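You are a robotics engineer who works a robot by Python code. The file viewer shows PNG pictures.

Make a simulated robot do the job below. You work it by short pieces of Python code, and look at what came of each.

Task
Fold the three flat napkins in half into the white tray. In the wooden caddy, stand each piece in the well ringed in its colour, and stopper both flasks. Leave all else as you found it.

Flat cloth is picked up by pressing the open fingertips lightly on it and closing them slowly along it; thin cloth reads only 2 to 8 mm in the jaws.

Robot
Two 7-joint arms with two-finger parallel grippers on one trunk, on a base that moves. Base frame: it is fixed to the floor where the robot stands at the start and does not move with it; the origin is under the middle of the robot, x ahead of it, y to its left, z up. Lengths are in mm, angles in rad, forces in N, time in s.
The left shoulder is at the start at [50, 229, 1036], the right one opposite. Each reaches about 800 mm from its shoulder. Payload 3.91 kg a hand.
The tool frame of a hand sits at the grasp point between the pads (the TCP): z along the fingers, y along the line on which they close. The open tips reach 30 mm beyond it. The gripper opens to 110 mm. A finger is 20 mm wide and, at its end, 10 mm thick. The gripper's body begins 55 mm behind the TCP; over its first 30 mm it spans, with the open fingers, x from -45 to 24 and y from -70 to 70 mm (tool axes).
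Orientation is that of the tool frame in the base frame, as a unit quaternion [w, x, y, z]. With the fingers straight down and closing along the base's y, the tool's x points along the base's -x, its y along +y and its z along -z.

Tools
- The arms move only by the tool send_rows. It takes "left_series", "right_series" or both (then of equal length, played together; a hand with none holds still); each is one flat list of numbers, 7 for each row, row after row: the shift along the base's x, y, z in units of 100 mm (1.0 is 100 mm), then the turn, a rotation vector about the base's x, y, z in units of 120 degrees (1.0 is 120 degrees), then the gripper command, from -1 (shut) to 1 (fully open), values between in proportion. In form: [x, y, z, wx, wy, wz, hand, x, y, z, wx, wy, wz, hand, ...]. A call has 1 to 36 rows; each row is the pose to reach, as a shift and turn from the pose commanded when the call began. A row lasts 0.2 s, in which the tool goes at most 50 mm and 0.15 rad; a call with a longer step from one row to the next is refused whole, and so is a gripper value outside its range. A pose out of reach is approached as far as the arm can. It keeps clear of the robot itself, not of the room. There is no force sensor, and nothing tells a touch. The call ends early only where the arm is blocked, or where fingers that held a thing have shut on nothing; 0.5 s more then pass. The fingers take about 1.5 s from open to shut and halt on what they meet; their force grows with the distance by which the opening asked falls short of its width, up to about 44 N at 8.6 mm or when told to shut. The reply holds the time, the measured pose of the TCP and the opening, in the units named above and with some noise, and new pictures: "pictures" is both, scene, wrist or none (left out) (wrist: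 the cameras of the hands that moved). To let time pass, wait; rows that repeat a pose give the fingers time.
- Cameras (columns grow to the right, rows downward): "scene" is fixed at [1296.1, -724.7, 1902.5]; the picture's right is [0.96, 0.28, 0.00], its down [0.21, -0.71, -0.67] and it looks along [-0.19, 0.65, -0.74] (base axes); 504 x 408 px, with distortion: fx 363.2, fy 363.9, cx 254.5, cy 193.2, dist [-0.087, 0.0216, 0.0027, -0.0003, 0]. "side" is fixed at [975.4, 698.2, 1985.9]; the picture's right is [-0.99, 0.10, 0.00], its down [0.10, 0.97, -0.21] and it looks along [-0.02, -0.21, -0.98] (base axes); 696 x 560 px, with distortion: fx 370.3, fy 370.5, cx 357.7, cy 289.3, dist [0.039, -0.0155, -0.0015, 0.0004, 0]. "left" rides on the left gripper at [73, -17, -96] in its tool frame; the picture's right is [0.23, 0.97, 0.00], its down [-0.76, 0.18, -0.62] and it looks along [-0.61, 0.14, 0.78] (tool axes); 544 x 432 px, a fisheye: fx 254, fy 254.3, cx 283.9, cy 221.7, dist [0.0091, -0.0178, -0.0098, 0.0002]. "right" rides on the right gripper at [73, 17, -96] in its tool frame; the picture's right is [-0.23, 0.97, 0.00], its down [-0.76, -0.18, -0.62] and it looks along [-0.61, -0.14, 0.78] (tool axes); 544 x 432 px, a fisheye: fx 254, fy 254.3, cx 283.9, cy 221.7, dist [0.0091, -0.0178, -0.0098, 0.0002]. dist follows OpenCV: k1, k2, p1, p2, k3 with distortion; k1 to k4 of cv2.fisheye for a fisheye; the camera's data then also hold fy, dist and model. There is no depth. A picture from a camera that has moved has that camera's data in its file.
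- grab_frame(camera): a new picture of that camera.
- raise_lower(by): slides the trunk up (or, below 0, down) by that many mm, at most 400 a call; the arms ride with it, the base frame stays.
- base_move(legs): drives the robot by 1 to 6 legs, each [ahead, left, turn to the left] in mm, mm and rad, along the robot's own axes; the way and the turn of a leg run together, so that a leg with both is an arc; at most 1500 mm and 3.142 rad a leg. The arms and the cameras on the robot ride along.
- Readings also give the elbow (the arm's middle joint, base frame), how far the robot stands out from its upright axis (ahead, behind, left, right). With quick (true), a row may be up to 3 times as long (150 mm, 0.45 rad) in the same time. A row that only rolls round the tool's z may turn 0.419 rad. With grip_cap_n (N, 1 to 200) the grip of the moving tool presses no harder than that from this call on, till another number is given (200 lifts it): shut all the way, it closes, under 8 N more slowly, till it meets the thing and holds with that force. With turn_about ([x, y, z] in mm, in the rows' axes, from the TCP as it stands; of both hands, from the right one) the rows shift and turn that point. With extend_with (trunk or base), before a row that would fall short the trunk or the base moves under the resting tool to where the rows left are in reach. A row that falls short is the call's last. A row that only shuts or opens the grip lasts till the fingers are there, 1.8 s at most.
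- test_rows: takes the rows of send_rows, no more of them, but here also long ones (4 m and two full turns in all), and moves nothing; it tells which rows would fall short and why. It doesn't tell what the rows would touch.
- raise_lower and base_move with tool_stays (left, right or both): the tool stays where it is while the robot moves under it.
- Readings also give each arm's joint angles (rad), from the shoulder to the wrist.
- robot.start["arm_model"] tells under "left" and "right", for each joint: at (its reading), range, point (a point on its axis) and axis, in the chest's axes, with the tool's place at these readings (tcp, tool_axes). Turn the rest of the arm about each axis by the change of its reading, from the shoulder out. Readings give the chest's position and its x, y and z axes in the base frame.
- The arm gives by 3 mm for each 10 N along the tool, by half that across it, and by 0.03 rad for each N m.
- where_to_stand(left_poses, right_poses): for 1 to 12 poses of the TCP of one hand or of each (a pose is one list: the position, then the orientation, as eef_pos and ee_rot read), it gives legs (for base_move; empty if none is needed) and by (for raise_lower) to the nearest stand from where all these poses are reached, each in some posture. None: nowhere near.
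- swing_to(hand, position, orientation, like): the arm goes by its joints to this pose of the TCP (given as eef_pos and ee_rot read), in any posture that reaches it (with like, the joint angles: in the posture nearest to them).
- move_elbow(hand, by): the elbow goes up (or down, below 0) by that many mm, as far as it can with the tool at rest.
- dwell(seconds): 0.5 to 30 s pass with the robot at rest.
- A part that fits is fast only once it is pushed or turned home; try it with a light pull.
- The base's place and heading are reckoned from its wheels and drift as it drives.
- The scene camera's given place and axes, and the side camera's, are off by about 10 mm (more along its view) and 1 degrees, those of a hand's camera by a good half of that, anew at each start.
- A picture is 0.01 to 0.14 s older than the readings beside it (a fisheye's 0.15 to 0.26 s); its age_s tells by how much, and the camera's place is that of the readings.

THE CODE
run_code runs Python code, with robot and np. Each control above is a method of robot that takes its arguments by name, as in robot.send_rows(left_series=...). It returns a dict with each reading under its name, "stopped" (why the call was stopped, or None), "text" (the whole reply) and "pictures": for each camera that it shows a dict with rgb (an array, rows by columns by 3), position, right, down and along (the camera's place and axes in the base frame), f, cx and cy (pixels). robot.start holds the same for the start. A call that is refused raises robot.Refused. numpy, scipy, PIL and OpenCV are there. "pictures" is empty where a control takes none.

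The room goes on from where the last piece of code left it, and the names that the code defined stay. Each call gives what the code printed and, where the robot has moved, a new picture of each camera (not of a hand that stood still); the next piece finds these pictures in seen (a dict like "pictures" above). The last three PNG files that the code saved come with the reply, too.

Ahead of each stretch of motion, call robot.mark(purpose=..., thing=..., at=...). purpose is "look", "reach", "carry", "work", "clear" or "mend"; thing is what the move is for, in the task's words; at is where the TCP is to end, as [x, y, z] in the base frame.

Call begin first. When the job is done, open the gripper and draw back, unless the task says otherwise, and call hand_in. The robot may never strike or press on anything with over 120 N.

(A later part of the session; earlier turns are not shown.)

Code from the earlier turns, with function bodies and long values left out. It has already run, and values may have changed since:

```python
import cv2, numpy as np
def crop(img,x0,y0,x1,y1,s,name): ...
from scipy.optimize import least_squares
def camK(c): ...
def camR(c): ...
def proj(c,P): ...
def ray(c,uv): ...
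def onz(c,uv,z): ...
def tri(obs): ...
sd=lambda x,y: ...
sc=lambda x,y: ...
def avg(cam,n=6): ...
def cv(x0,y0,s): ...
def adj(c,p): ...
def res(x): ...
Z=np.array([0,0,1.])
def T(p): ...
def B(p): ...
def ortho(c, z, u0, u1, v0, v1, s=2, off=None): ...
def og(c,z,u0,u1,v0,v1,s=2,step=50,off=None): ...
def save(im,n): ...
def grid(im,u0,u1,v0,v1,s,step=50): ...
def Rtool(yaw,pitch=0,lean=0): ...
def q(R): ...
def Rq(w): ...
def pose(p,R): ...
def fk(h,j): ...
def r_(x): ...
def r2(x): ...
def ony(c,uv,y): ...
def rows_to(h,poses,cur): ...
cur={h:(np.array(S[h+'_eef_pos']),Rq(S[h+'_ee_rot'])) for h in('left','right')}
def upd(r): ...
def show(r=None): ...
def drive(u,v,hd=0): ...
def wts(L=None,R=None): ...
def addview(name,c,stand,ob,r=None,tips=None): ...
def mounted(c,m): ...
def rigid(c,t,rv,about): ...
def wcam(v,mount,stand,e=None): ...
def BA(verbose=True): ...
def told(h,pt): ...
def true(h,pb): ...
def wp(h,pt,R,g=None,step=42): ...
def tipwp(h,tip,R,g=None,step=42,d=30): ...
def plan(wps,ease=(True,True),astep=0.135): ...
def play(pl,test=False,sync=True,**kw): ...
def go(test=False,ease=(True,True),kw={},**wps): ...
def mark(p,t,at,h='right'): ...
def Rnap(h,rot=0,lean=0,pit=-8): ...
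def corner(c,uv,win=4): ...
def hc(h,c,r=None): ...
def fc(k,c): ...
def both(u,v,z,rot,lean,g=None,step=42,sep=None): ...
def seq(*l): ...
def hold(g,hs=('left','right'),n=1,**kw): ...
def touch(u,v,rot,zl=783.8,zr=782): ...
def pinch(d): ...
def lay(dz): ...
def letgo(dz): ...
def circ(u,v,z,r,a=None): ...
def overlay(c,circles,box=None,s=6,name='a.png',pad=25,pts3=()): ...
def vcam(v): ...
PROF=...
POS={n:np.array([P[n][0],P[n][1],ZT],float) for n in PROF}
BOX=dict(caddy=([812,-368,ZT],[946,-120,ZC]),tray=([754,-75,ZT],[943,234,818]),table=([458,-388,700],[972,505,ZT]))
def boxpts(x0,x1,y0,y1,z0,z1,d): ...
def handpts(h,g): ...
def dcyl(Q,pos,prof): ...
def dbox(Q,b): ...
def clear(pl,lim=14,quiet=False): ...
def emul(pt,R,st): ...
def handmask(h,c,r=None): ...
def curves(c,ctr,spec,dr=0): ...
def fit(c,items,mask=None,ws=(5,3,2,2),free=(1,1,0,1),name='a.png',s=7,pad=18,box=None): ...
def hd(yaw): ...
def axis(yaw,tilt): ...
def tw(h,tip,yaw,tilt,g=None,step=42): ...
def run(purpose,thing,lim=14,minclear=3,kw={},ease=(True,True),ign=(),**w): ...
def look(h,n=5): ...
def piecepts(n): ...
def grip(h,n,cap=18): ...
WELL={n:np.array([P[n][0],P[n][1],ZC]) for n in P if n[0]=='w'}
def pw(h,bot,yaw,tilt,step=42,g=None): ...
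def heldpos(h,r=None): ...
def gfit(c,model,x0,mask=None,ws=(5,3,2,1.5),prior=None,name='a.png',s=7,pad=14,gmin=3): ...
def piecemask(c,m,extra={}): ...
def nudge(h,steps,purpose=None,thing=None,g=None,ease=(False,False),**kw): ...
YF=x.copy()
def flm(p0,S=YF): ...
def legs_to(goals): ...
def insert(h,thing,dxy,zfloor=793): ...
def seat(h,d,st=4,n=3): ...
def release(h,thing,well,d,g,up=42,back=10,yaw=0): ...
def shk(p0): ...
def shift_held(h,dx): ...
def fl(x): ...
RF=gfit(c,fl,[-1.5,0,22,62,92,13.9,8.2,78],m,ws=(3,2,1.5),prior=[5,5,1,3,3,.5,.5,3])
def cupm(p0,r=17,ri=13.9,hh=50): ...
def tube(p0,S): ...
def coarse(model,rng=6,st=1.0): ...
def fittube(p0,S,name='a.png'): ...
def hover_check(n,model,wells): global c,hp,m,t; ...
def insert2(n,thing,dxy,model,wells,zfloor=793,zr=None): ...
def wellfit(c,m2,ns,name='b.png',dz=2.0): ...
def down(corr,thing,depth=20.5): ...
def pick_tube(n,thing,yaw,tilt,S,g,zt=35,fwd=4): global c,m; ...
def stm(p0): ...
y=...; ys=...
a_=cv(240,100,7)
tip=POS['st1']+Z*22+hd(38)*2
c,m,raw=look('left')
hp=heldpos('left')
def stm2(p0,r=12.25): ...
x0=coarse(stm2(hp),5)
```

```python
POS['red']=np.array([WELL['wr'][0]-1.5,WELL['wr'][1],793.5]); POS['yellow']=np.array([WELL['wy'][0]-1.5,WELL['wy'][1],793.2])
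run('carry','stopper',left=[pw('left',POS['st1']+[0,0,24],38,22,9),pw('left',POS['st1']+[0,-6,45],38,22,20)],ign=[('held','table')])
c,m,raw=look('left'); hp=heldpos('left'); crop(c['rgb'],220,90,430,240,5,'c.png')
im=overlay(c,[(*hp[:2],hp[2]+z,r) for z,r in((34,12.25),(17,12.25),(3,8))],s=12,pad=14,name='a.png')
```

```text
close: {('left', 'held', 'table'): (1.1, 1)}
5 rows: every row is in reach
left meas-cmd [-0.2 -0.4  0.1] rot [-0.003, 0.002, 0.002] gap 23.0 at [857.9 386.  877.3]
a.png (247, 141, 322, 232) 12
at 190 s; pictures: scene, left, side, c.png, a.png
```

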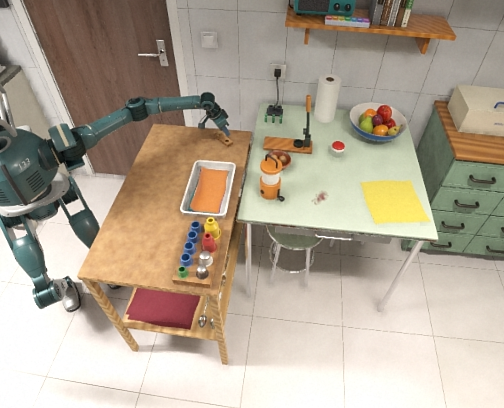

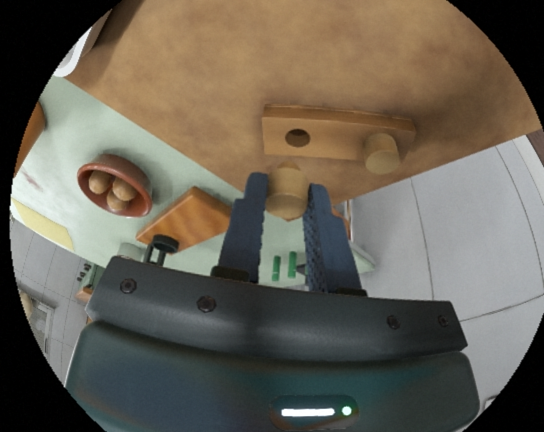

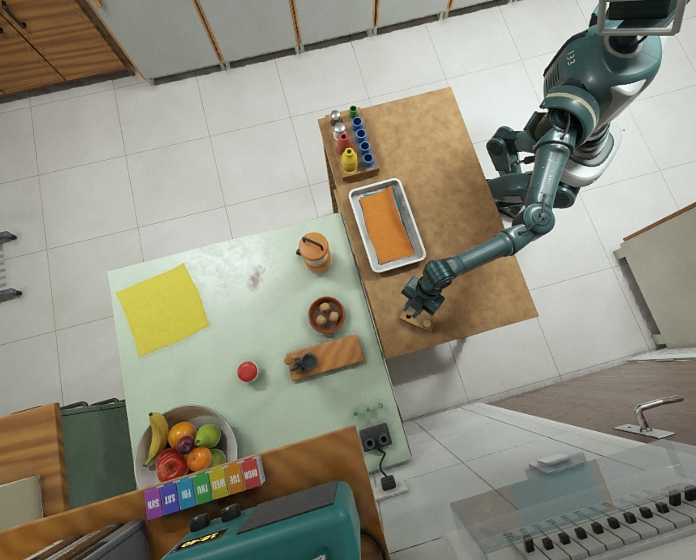

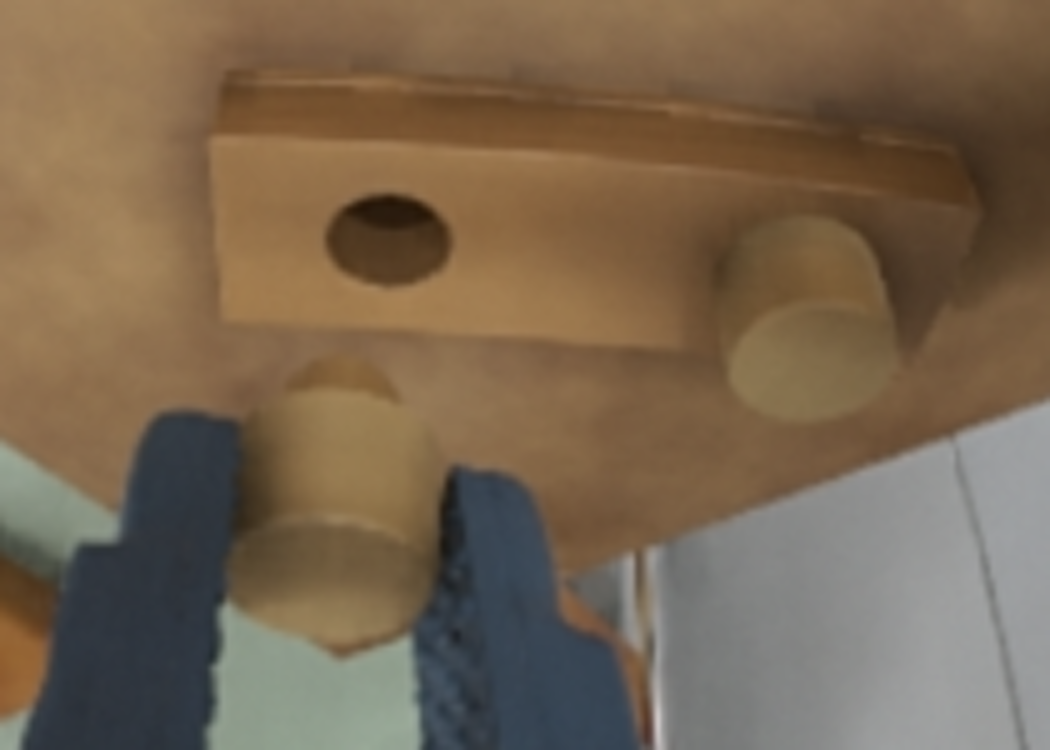

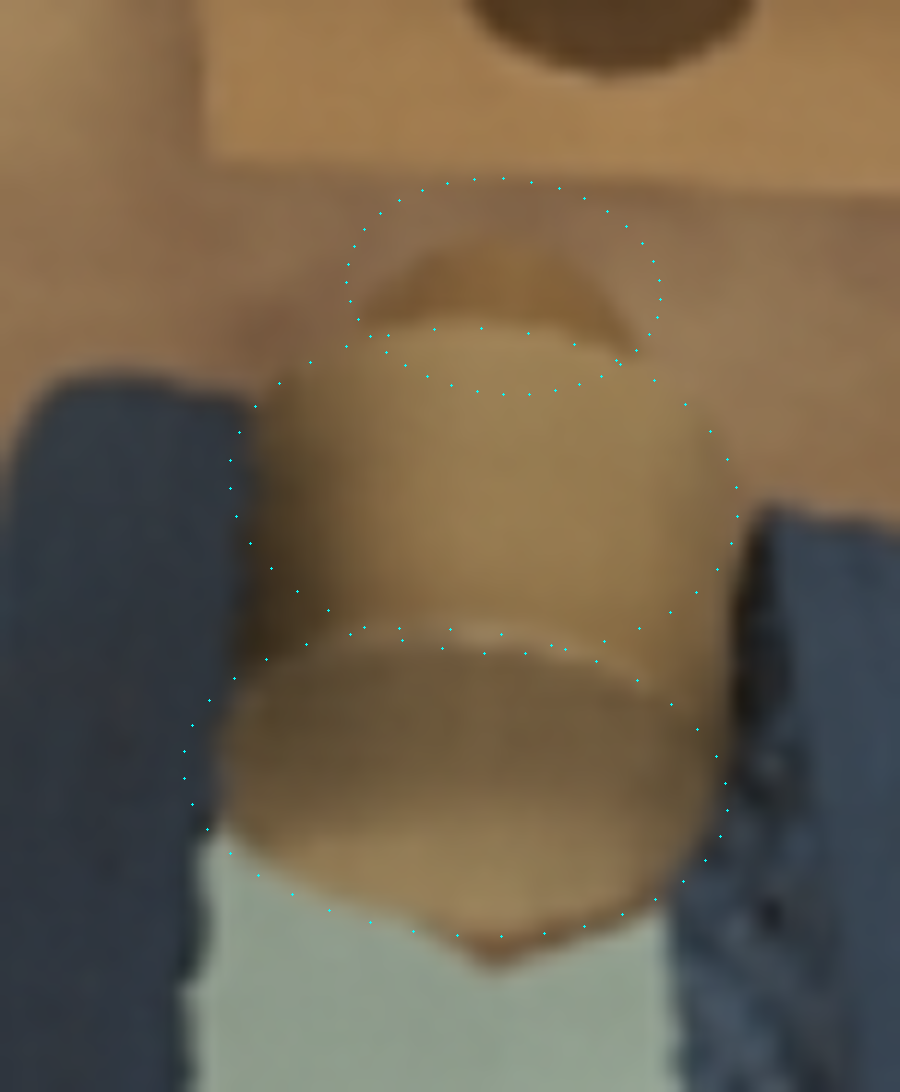

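```python
shift_held('left',[-0.6,-0.4,-0.4])
MR=POS['red']+Z*92.4
run('carry','stopper',left=[pw('left',[860,290,862],29,22,38),pw('left',[868,-110,908],-9,22),pw('left',MR+Z*26,-18,22,30),pw('left',MR+Z*7,-18,22,9)]); show()
c,m,raw=look('left'); hp=heldpos('left'); print('held',hp,'mouth',MR)
def neck(p0,S,zlo=25): return lambda x: curves(c,p0+[x[0],x[1],x[2]],[('s',zlo,S[3]-4,S[2]),('c',S[3],S[2],-60,60,0),('c',S[4],S[5],-180,172,0),('c',S[4],S[6],-180,172,0),('c',S[7],S[5],-60,60,0)])
def stmask(m,hp):
    m=m.astype(np.uint8).copy()
    for l in (((16,13),(34,13)),((3,6),(12,8.5))): cv2.fillConvexPoly(m,cv2.convexHull(proj(c,np.vstack([circ(hp[0],hp[1],hp[2]+z,r) for z,r in l])).round().astype(np.int32)),1)
    return m>0
m2=stmask(m,hp)
x0=coarse(neck(POS['red'],RF),6); xr=gfit(c,neck(POS['red'],RF),[*x0,0],m2,ws=(2,1.5,1.5),prior=[4,4,3],name='a.png')
xy_=gfit(c,neck(POS['yellow'],YF),[*coarse(neck(POS['yellow'],YF),6),0],m2,ws=(2,1.5,1.5),prior=[4,4,3],name=None)
xh=gfit(c,stm2(hp),[0,0,0],None,ws=(2,1.5,1.5),prior=[3,3,1],name='b.png',s=10,gmin=2)
print('corr',MR+xr-hp-xh)
```

```text
close: {('left', 'held', 'red'): (7.0, 20)}
20 rows: every row is in reach
left meas-cmd [-0.1 -0.1  0.3] rot [-0.005, -0.0, 0.004] gap 23.0 at [ 905.7 -223.6  943.8]
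t 194.0 stopped None base [149.2, -82.3, -0.669] chest [151.2, -79.9, 1037.6]
left T [ 910.2 -214.3  943.8] gap 23.0 z [0.357, -0.119, -0.927] y [0.306, 0.952, -0.004] j [1.599, 0.948, -1.312, 1.042, -1.913, 1.499, -2.553] elb [ 649.3   27.9 1047.9]
right T [ 165.6 -547.4  979.6] gap 48.5 z [0.002, -0.001, -1.0] y [0.804, 0.595, 0.001] j [2.098, 1.176, -1.698, 2.131, -1.208, 1.765, -2.068] elb [-127.2 -570.  1103.8]
held [ 914.2 -226.5  893.2] mouth [ 914.2 -226.2  885.9]
gfit [1.05, 1.35, -1.0] n 120 / 146 med 0.13
gfit [-0.37, 0.61, -0.66] n 145 / 146 med 0.11
gfit [0.74, 0.3, -0.62] n 69 / 89 med 0.5
corr [ 0.4  1.4 -7.7]
at 194 s; pictures: scene, left, side, a.png, b.png
```

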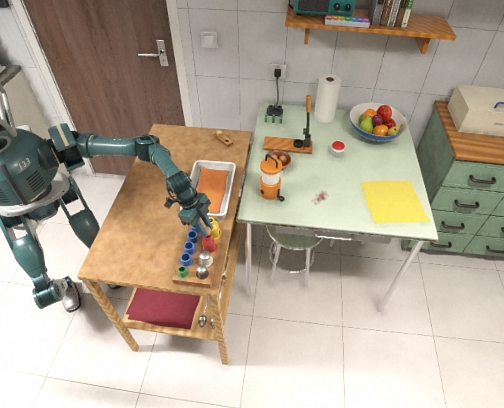

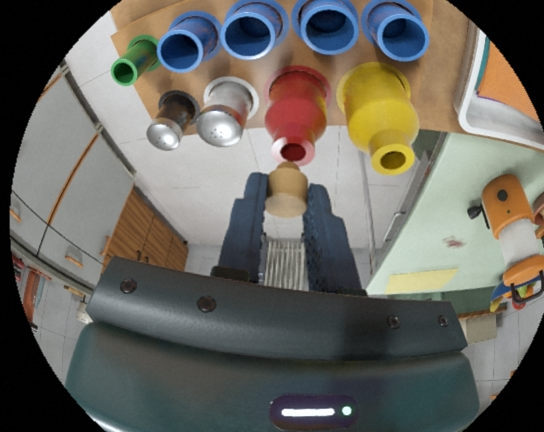

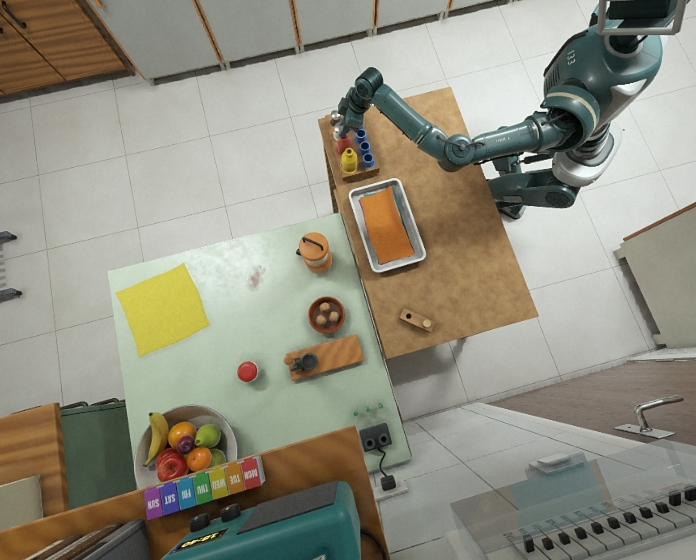

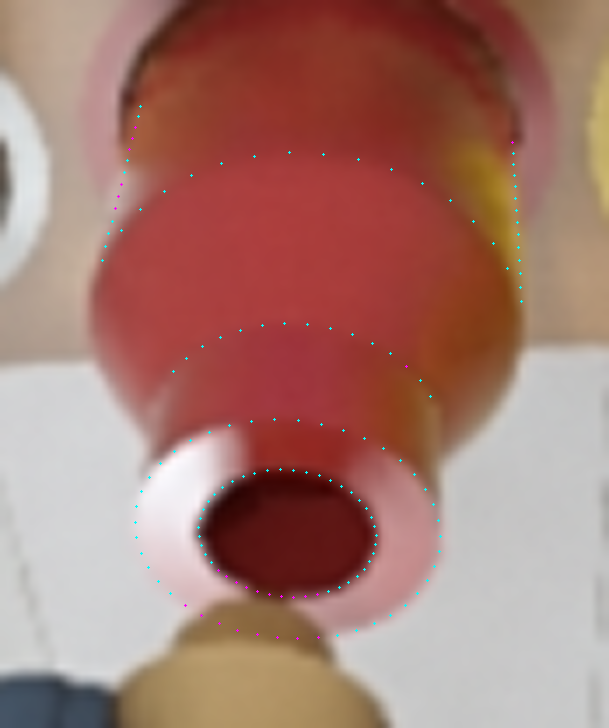

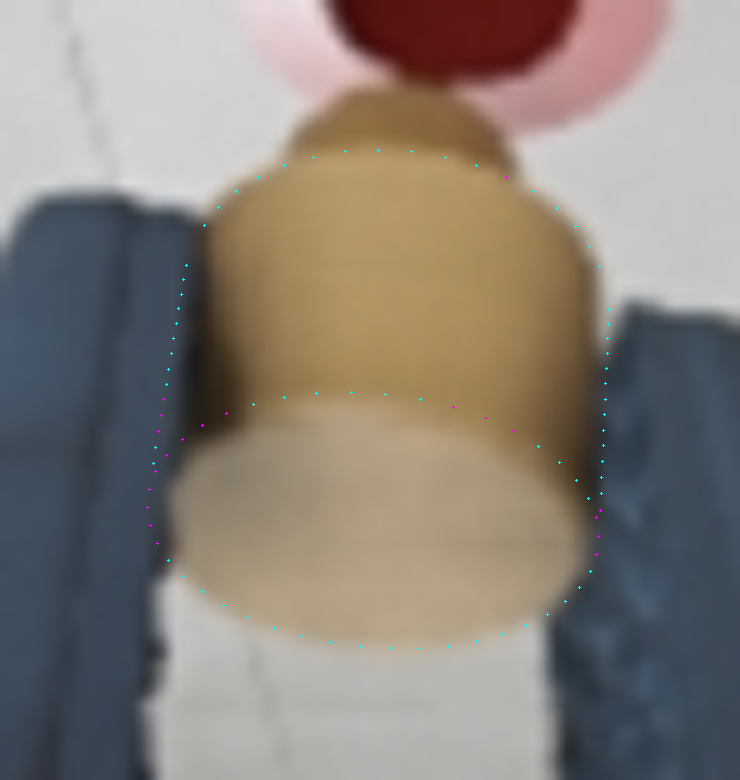

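```python
MR=MR+xr; shift_held('left',xh)
def stopper_in(M,corr,over=7):
    z0=heldpos('left')[2]; home=M[2]-16.5
    d=nudge('left',[([*corr,-5],5),([*corr,home+7-z0],5)],'carry','stopper'); print('origin above home',heldpos('left')[2]-home)
    if d[2]>2: return d
    d=nudge('left',[([0,0,-7-over],3.5)],'work','stopper'); print('origin above home',heldpos('left')[2]-home,'give',d); return d
d=stopper_in(MR,[-0.3,1.6])
c,m,raw=look('left'); hp=heldpos('left')
x0=coarse(neck(POS['red']+xr,RF),3); 
overlay(c,[(*MR,14),(*MR[:2],MR[2]-13.9,14),(*hp[:2],hp[2]+17,11.8),(*hp[:2],hp[2]+34,11.6)],s=11,pad=22,name='a.png'); crop(c['rgb'],245,125,335,230,9,'b.png')
```

```text
left meas-cmd [-0.3  0.3  0.1] rot [-0.005, -0.0, 0.004] gap 23.0 at [ 905.2 -221.6  926.3]
origin above home 6.726634403666935
left meas-cmd [-1.2 -0.1  9.5] rot [-0.011, -0.009, 0.003] gap 23.0 at [ 904.3 -222.   921.7]
origin above home 2.2290384417550513 give [-1.2 -0.1  9.5]
a.png (241, 123, 334, 239) 11
at 196 s; pictures: scene, left, side, a.png, b.png
```

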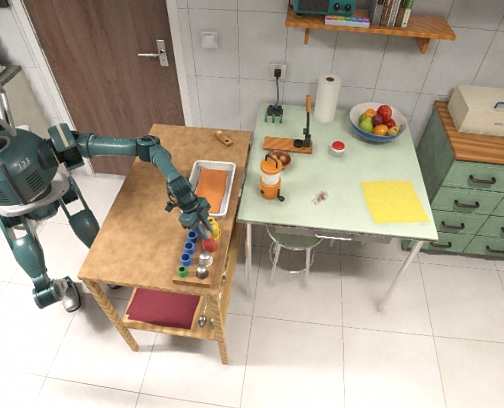

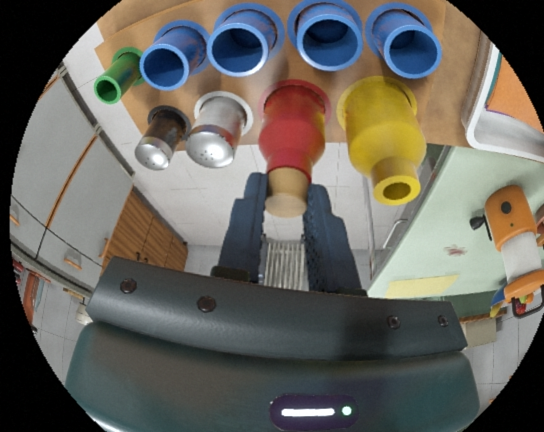

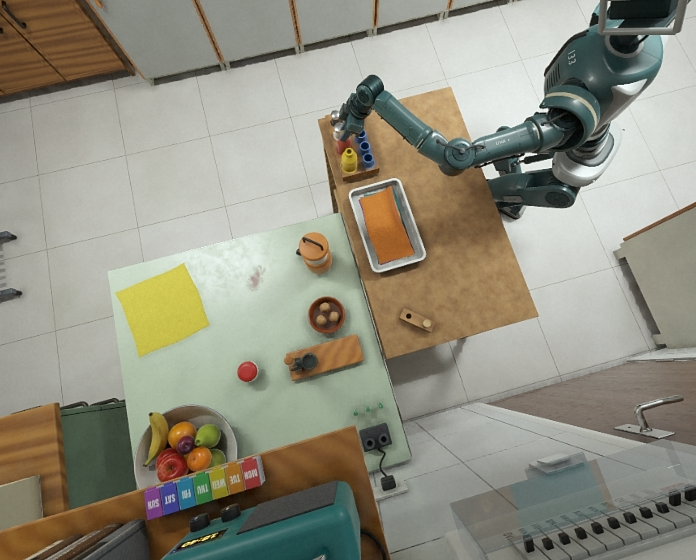

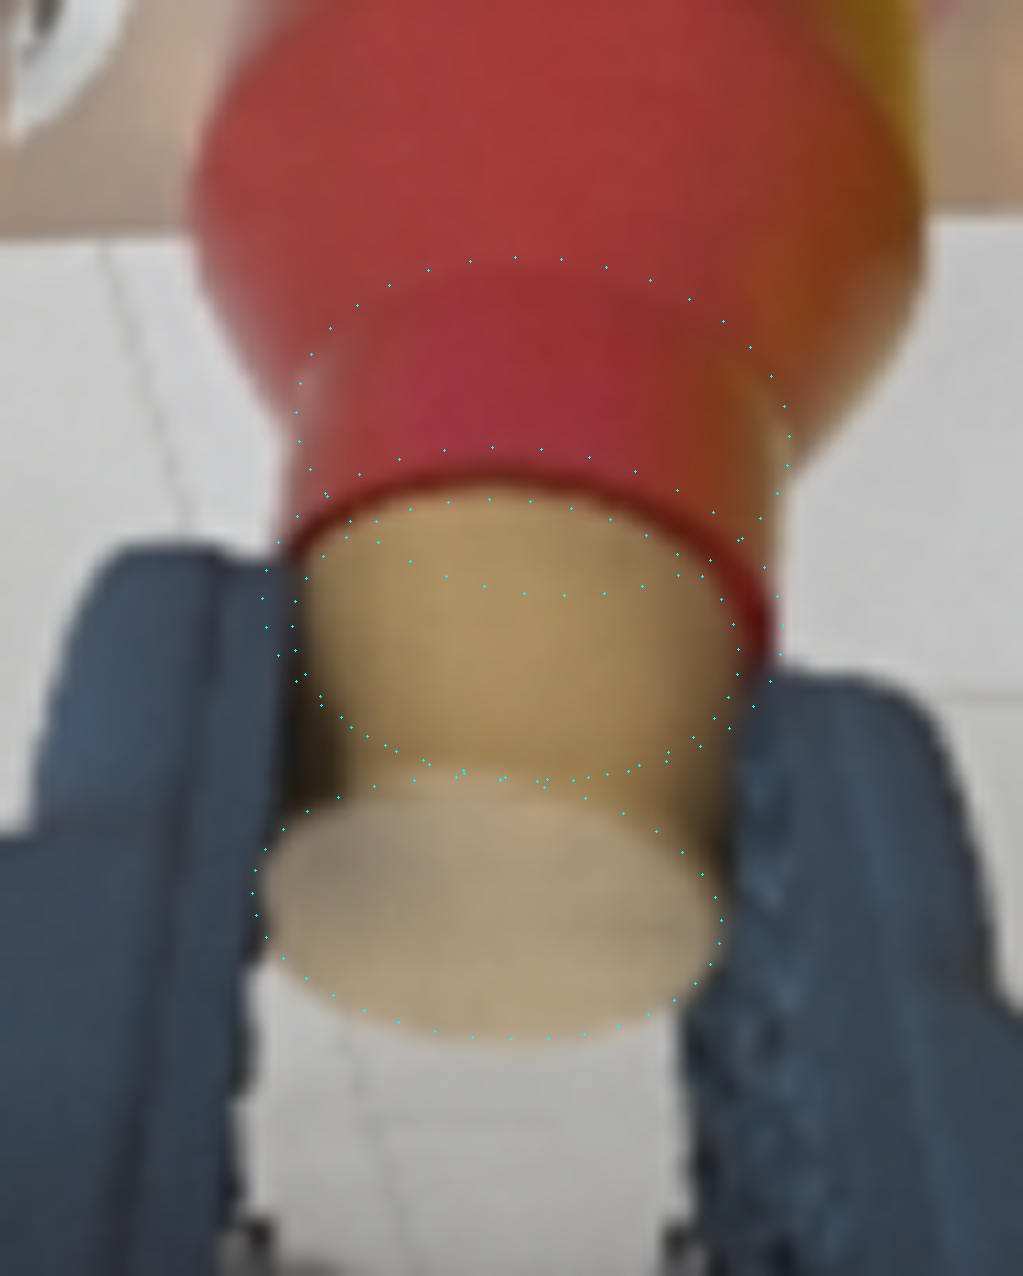

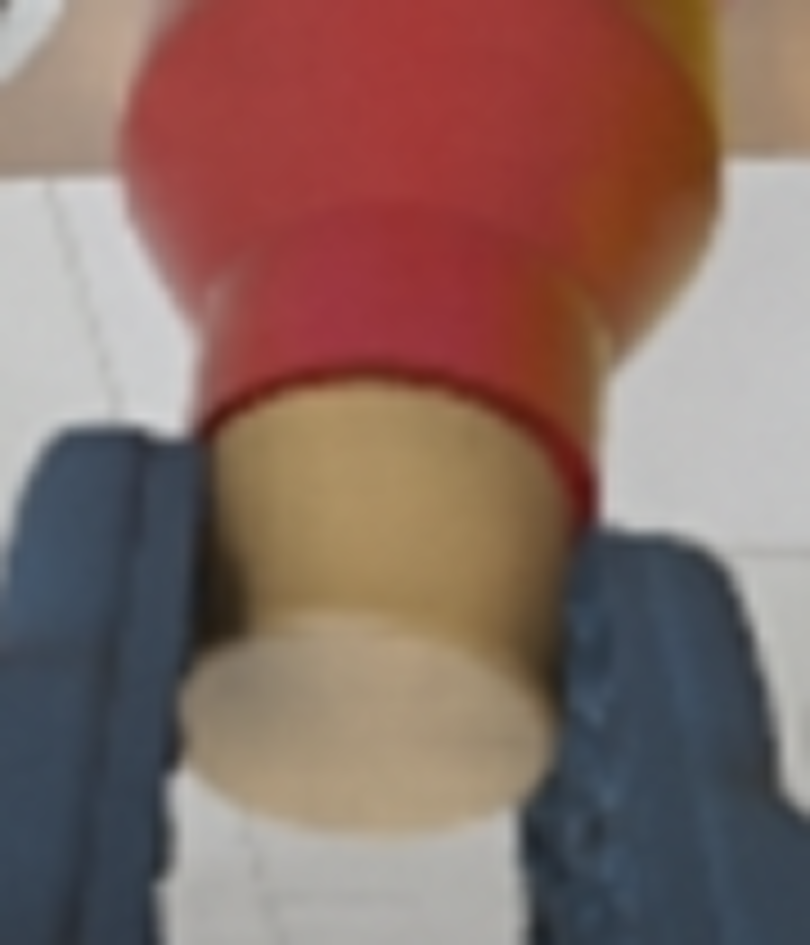

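```python
zh=heldpos('left')[2]; before=c['rgb'].copy()
d2=nudge('left',[([0,0,d[2]+6],5.5)],'work','stopper'); print('risen',heldpos('left')[2]-zh)
c,m,raw=look('left')
i=lambda im:cv2.resize(np.ascontiguousarray(im[70:230,245:345]),None,fx=6,fy=6,interpolation=cv2.INTER_CUBIC)
save(np.hstack([i(before),i(c['rgb'])]),'a.png')
```

```text
left meas-cmd [-0.7 -1.   0.2] rot [-0.004, 0.002, 0.004] gap 23.0 at [ 904.8 -222.9  927.9]
risen 6.078836815236855
at 197 s; pictures: scene, left, side, a.png
```

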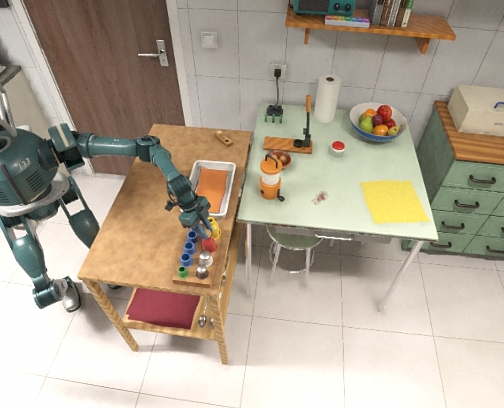

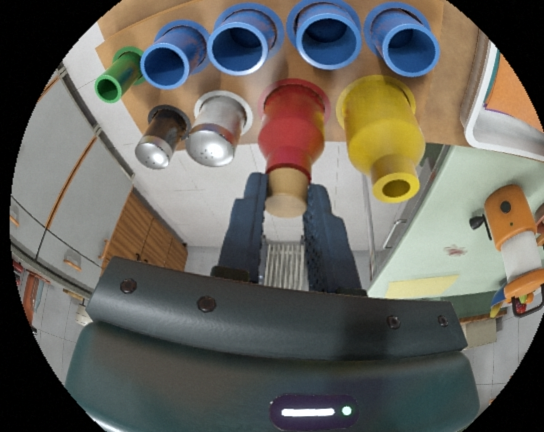

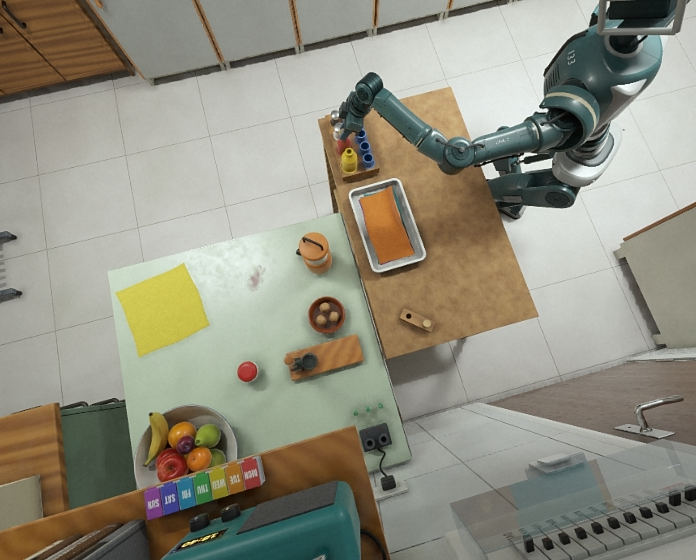

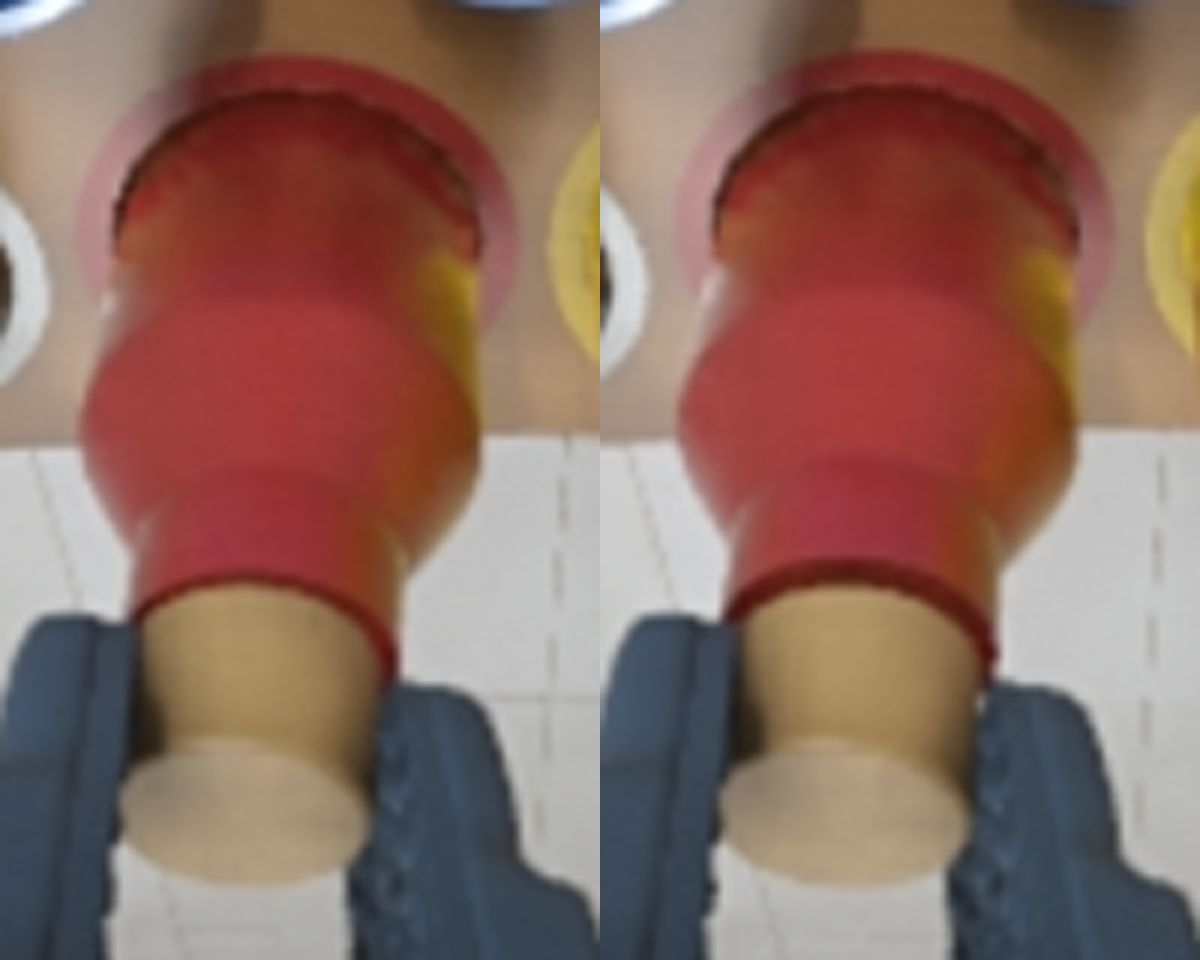

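```python
cb=dict(c); cb['rgb']=before; hp=heldpos('left')
def neck2(p0,S): return lambda x: curves(c,p0+[x[0],x[1],x[2]],[('s',28,S[3]-4,S[2]),('c',S[3],S[2],-60,60,0),('c',S[4],S[5],-75,75,0),('c',S[7],S[5],-60,60,0)])
for nm,cc in(('pressed',cb),('pulled',c)):
    print(nm); c_keep=c; c=cc
    x0=coarse(neck(POS['yellow'],YF),6); a=gfit(cc,neck(POS['yellow'],YF),[*x0,0],None,ws=(2,1.5,1.5),prior=[6,6,6],name=None)
    b=gfit(cc,neck2(POS['red'],RF),a+[1.4,.7,-.3],m,ws=(2,1.5,1.2),prior=[6,6,2],name='a.png' if nm=='pressed' else 'b.png')
    h_=gfit(cc,lambda x:curves(c,hp+x,[('c',34,11.6,-180,172,0),('c',16.3,11.7,-60,60,0)]),[0,0,0],None,ws=(2,1.5,1.2),prior=[3,3,.7],name=None)
    print('mouth',POS['red']+b+Z*92.4,'head underside',hp+h_+Z*16.3); c=c_keep
```

```text
pressed
gfit [-0.23, -0.09, 6.52] n 141 / 146 med 0.11
gfit [2.25, 0.35, 4.85] n 60 / 76 med 0.22
gfit [-0.33, -0.29, 0.51] n 54 / 59 med 0.25
mouth [ 916.5 -225.9  890.7] head underside [ 913.6 -225.7  893.5]
pulled
gfit [-0.74, -0.47, 5.11] n 143 / 146 med 0.11
gfit [2.49, -0.03, 3.03] n 60 / 76 med 0.32
gfit [-0.58, -0.27, 0.72] n 52 / 59 med 0.21
mouth [ 916.7 -226.3  888.9] head underside [ 913.4 -225.7  893.7]
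at 197 s; pictures: a.png, b.png
```

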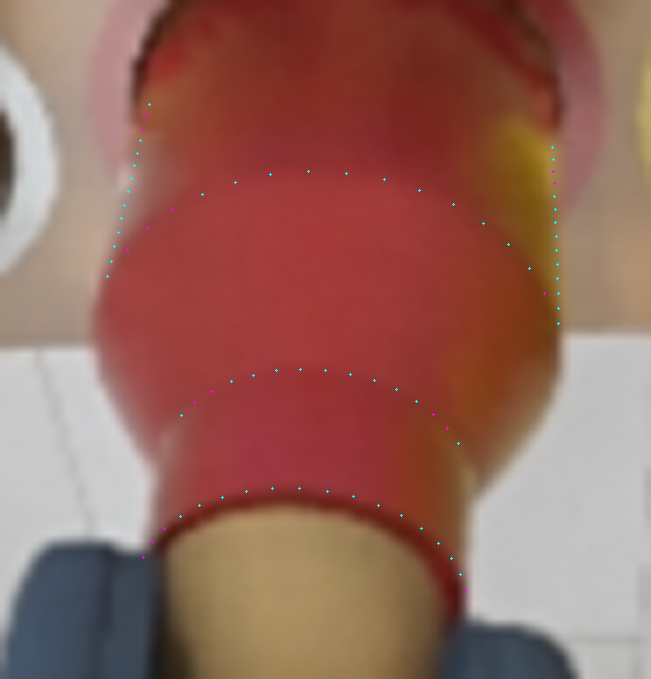

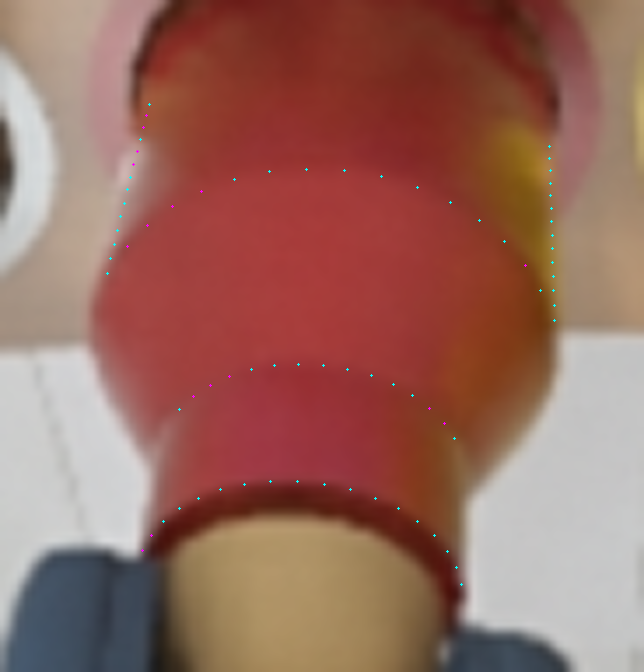

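```python
d2=nudge('left',[([0,0,14],7)],'mend','stopper')
c,m,raw=look('left',8); hp=heldpos('left')
x0=coarse(neck(POS['yellow'],YF),6); a=gfit(c,neck(POS['yellow']+[0,0,5],YF),[-.7,-.4,0],None,ws=(2,1.5,1.5),prior=[6,6,6],name=None)
crop(c['rgb'],245,110,335,230,9,'b.png')
```

```text
left meas-cmd [-0.6 -0.7 -0.3] rot [0.003, 0.002, 0.003] gap 23.0 at [ 904.8 -222.6  941.4]
gfit [-0.56, 0.61, -2.45] n 143 / 146 med 0.11
at 198 s; pictures: scene, left, side, b.png
```

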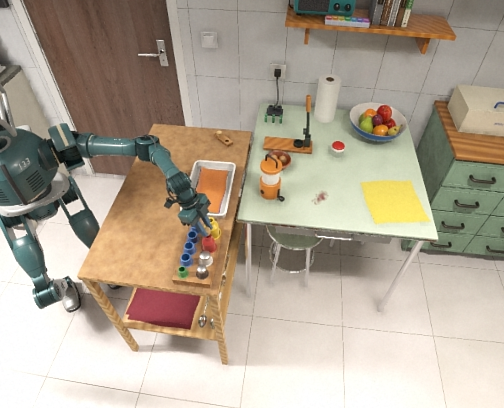

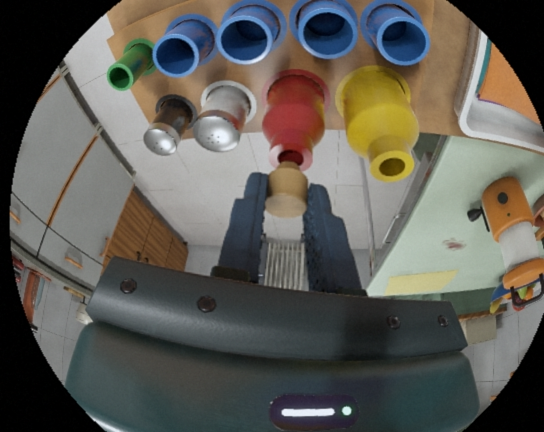

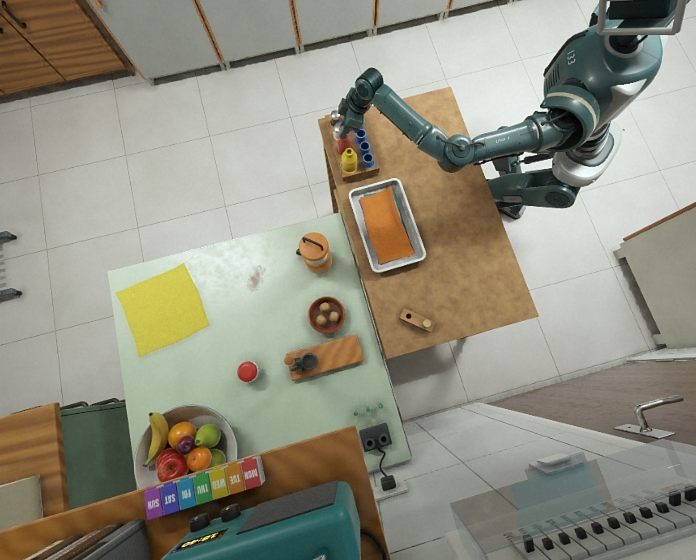

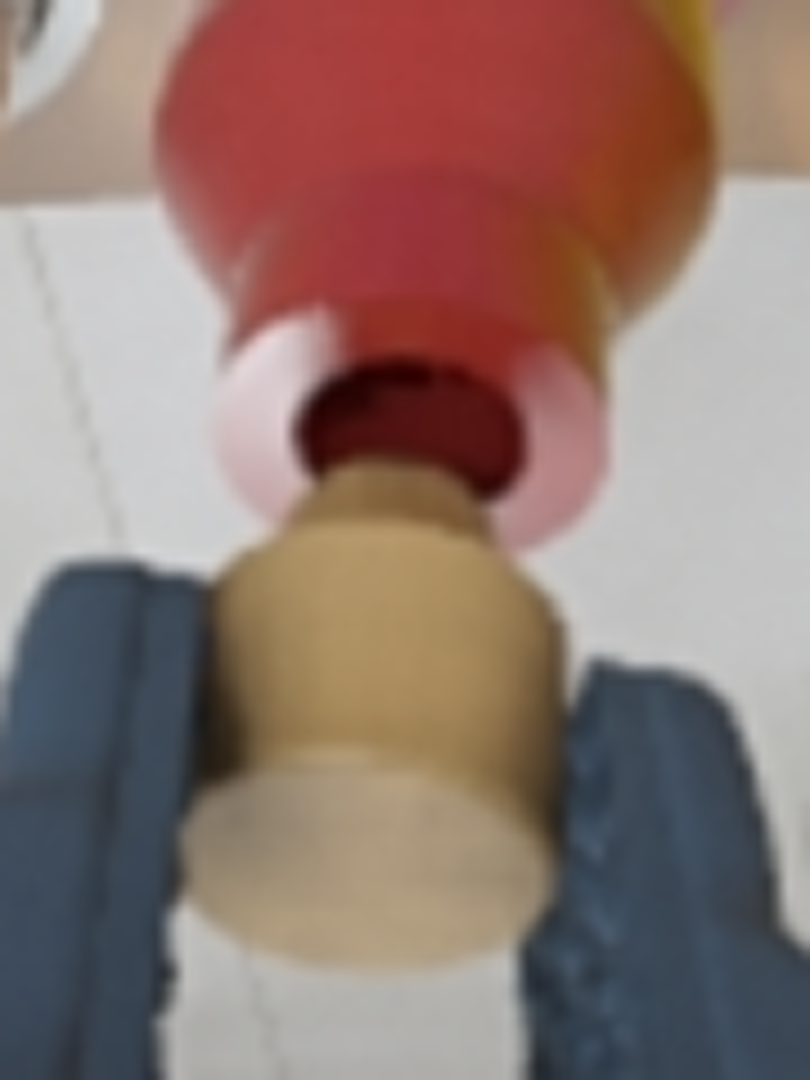

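```python
def rel(c_,n='red',S=None,other='yellow',So=None):
    global c
    c=c_; S=RF if S is None else S; So=YF if So is None else So; hp=heldpos('left')
    x0=coarse(neck(POS[other],So),5); a=gfit(c,neck(POS[other],So),[*x0,0],None,ws=(2,1.5,1.5),prior=[6,6,6],name=None)
    return a
tgt=np.array([905.6,-221.7]); now=true('left',cur['left'][0]); print(now)
dx=tgt-now[:2]
d=nudge('left',[([*dx,925-now[2]],6),([*dx,915-now[2]],4)],'work','stopper')
c1,m,raw=look('left',6); a1=rel(c1)
d=nudge('left',[([0,0,-9],3)])
c2,m,raw=look('left',6); a2=rel(c2)
i=lambda im:cv2.resize(np.ascontiguousarray(im[120:230,245:335]),None,fx=7,fy=7,interpolation=cv2.INTER_CUBIC)
save(np.hstack([i(c1['rgb']),i(c2['rgb'])]),'a.png')
```

```text
[ 905.5 -221.9  941.7]
left meas-cmd [-1.  -1.   6.5] rot [-0.002, -0.005, 0.004] gap 23.0 at [ 904.6 -222.6  921.5]
gfit [-0.6, 0.5, 0.39] n 143 / 146 med 0.1
left meas-cmd [-1.3 -1.  15.3] rot [-0.008, -0.014, 0.006] gap 23.0 at [ 904.3 -222.7  921.3]
gfit [-0.32, 0.22, 0.45] n 144 / 146 med 0.11
at 200 s; pictures: scene, left, side, a.png
```

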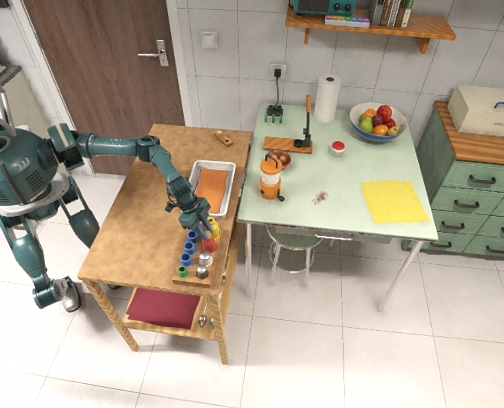

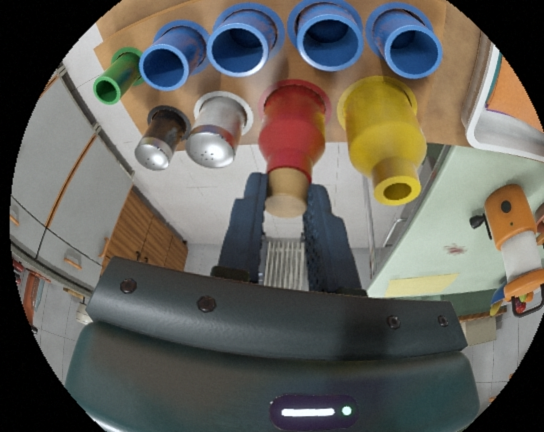

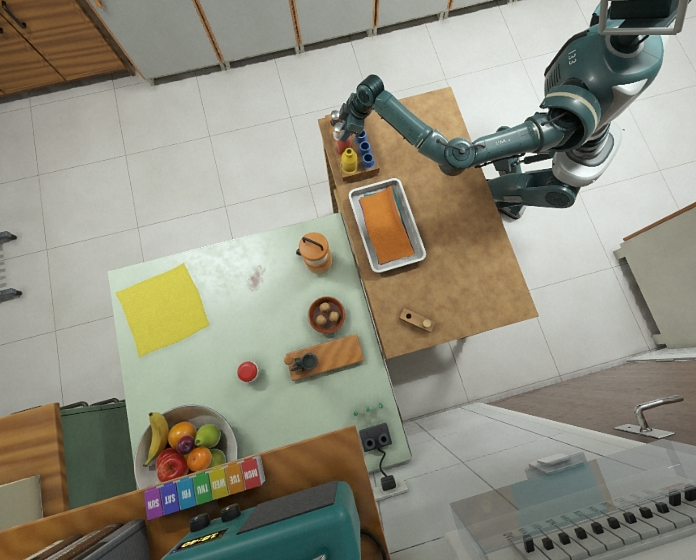

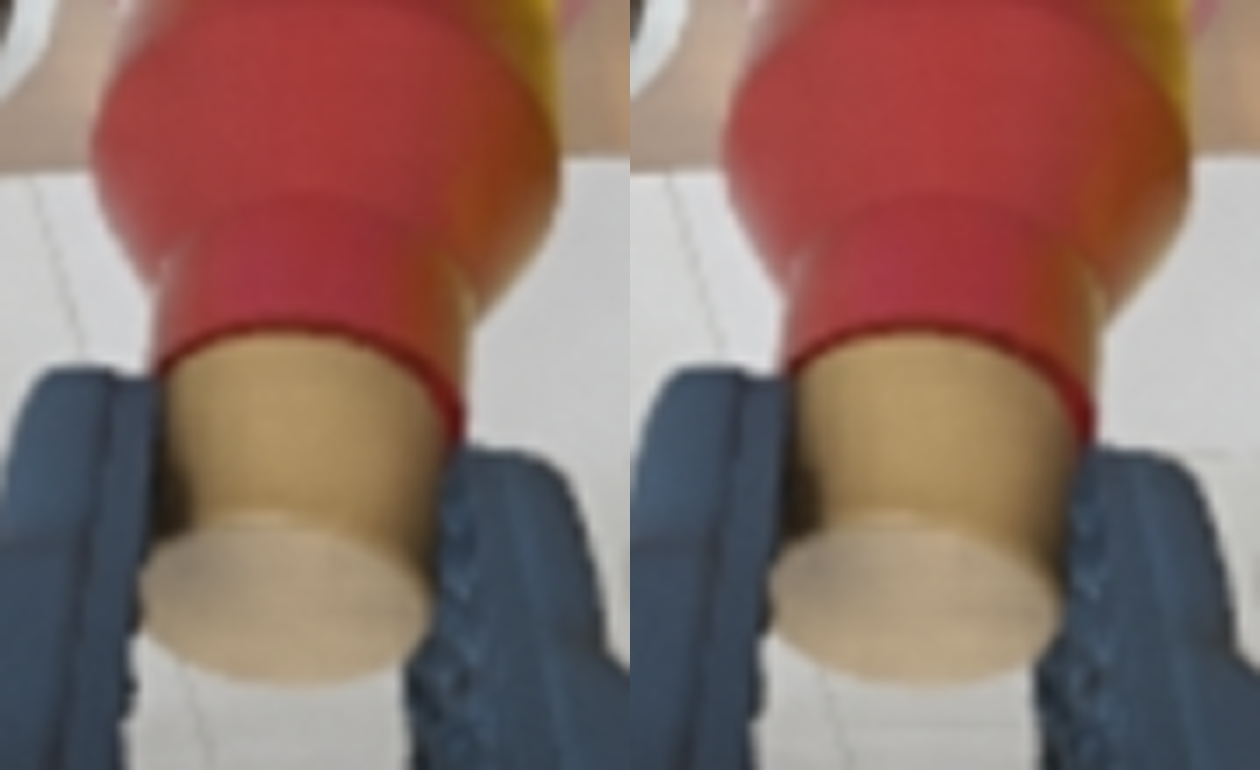

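```python
d2=nudge('left',[([0,0,d[2]+7.5],7)],'work','stopper')
c3,m,raw=look('left',6); a3=rel(c3)
save(np.hstack([i(c2['rgb']),i(c3['rgb'])]),'a.png')
```

```text
left meas-cmd [-0.6 -0.7  0.3] rot [0.003, 0.002, 0.003] gap 23.0 at [ 905.  -222.4  929.1]
gfit [-0.33, 0.58, 2.19] n 142 / 146 med 0.11
at 201 s; pictures: scene, left, side, a.png
```

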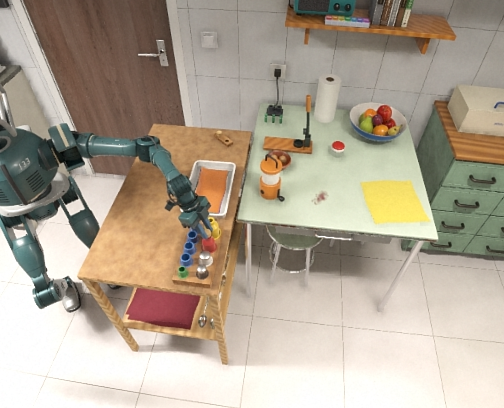

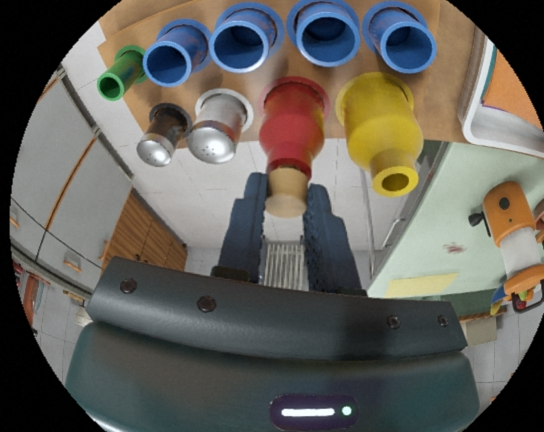

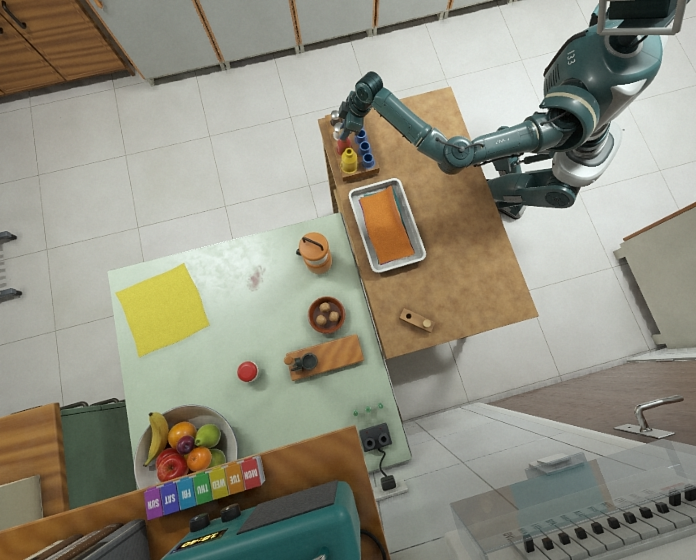

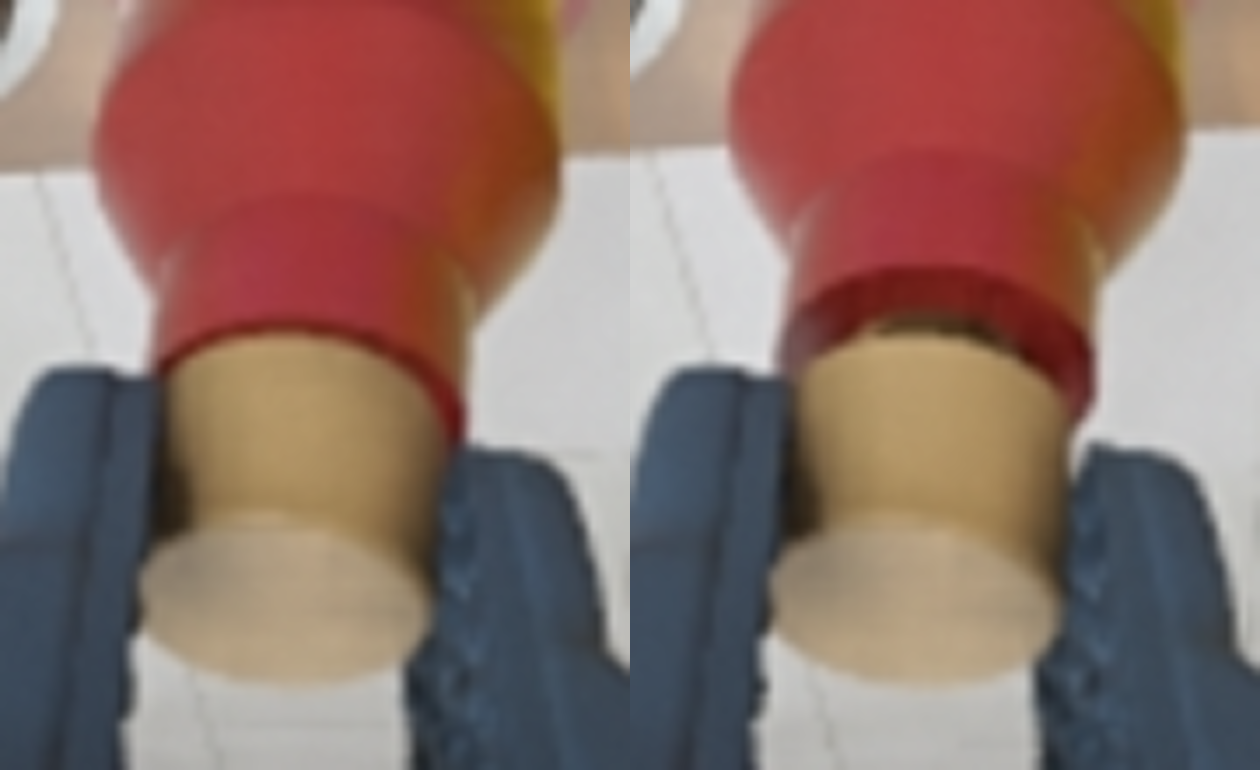

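```python
now=true('left',cur['left'][0])
d=nudge('left',[([0,0,917-now[2]],5)],'work','stopper')
def stop_done(n):
    h=PROF[n][-1][1]; PROF[n].append((h,h+18,12))
release('left','stopper',None,d,42,up=30,back=14,yaw=-18); POS.pop('st1'); stop_done('red')
c,m,raw=look('left',8)
a=rel(c); b=gfit(c,neck2(POS['red'],RF),a+[1.4,.7,-.3],m,ws=(2,1.5,1.2),prior=[6,6,2],name=None)
M=POS['red']+b+Z*92.4
y=gfit(c,lambda x:curves(c,M+[x[0],x[1],0],[('c',x[2],x[3]-.3,-180,172,0),('s',2,15,x[3])]),[0,0,17.7,12],m,ws=(2,1.5,1.2),prior=[.6,.6,3,.5],name='a.png',s=12)
crop(c['rgb'],240,95,345,215,8,'b.png')
```

```text
left meas-cmd [-0.  -1.   4.5] rot [-0.004, -0.005, 0.004] gap 23.0 at [ 905.5 -222.7  921.5]
close: {('left', 'fing', 'red'): (1.1, 1)}
left meas-cmd [-0.1 -0.1  0.7] rot [-0.003, 0.003, 0.002] gap 42.0 at [ 892.3 -217.2  952.2]
Traceback (most recent call last):
  File "code96", line 8, in <module>
    a=rel(c); b=gfit(c,neck2(POS['red'],RF),a+[1.4,.7,-.3],m,ws=(2,1.5,1.2),prior=[6,6,2],name=None)
  File "code94", line 4, in rel
    c=c_; S=RF if S is None else S; So=YF if So is None else So; hp=heldpos('left')
                                                                    ~~~~~~~^^^^^^^^
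  File "code41", line 9, in heldpos
    r=r or ST['r']; return true(h,r[h+'_eef_pos'])+RT@Rq(r[h+'_ee_rot']).apply(HELD[h]['o'])
                                                                               ~~~~^^^
KeyError: 'left'
at 204 s; pictures: scene, left, side
```

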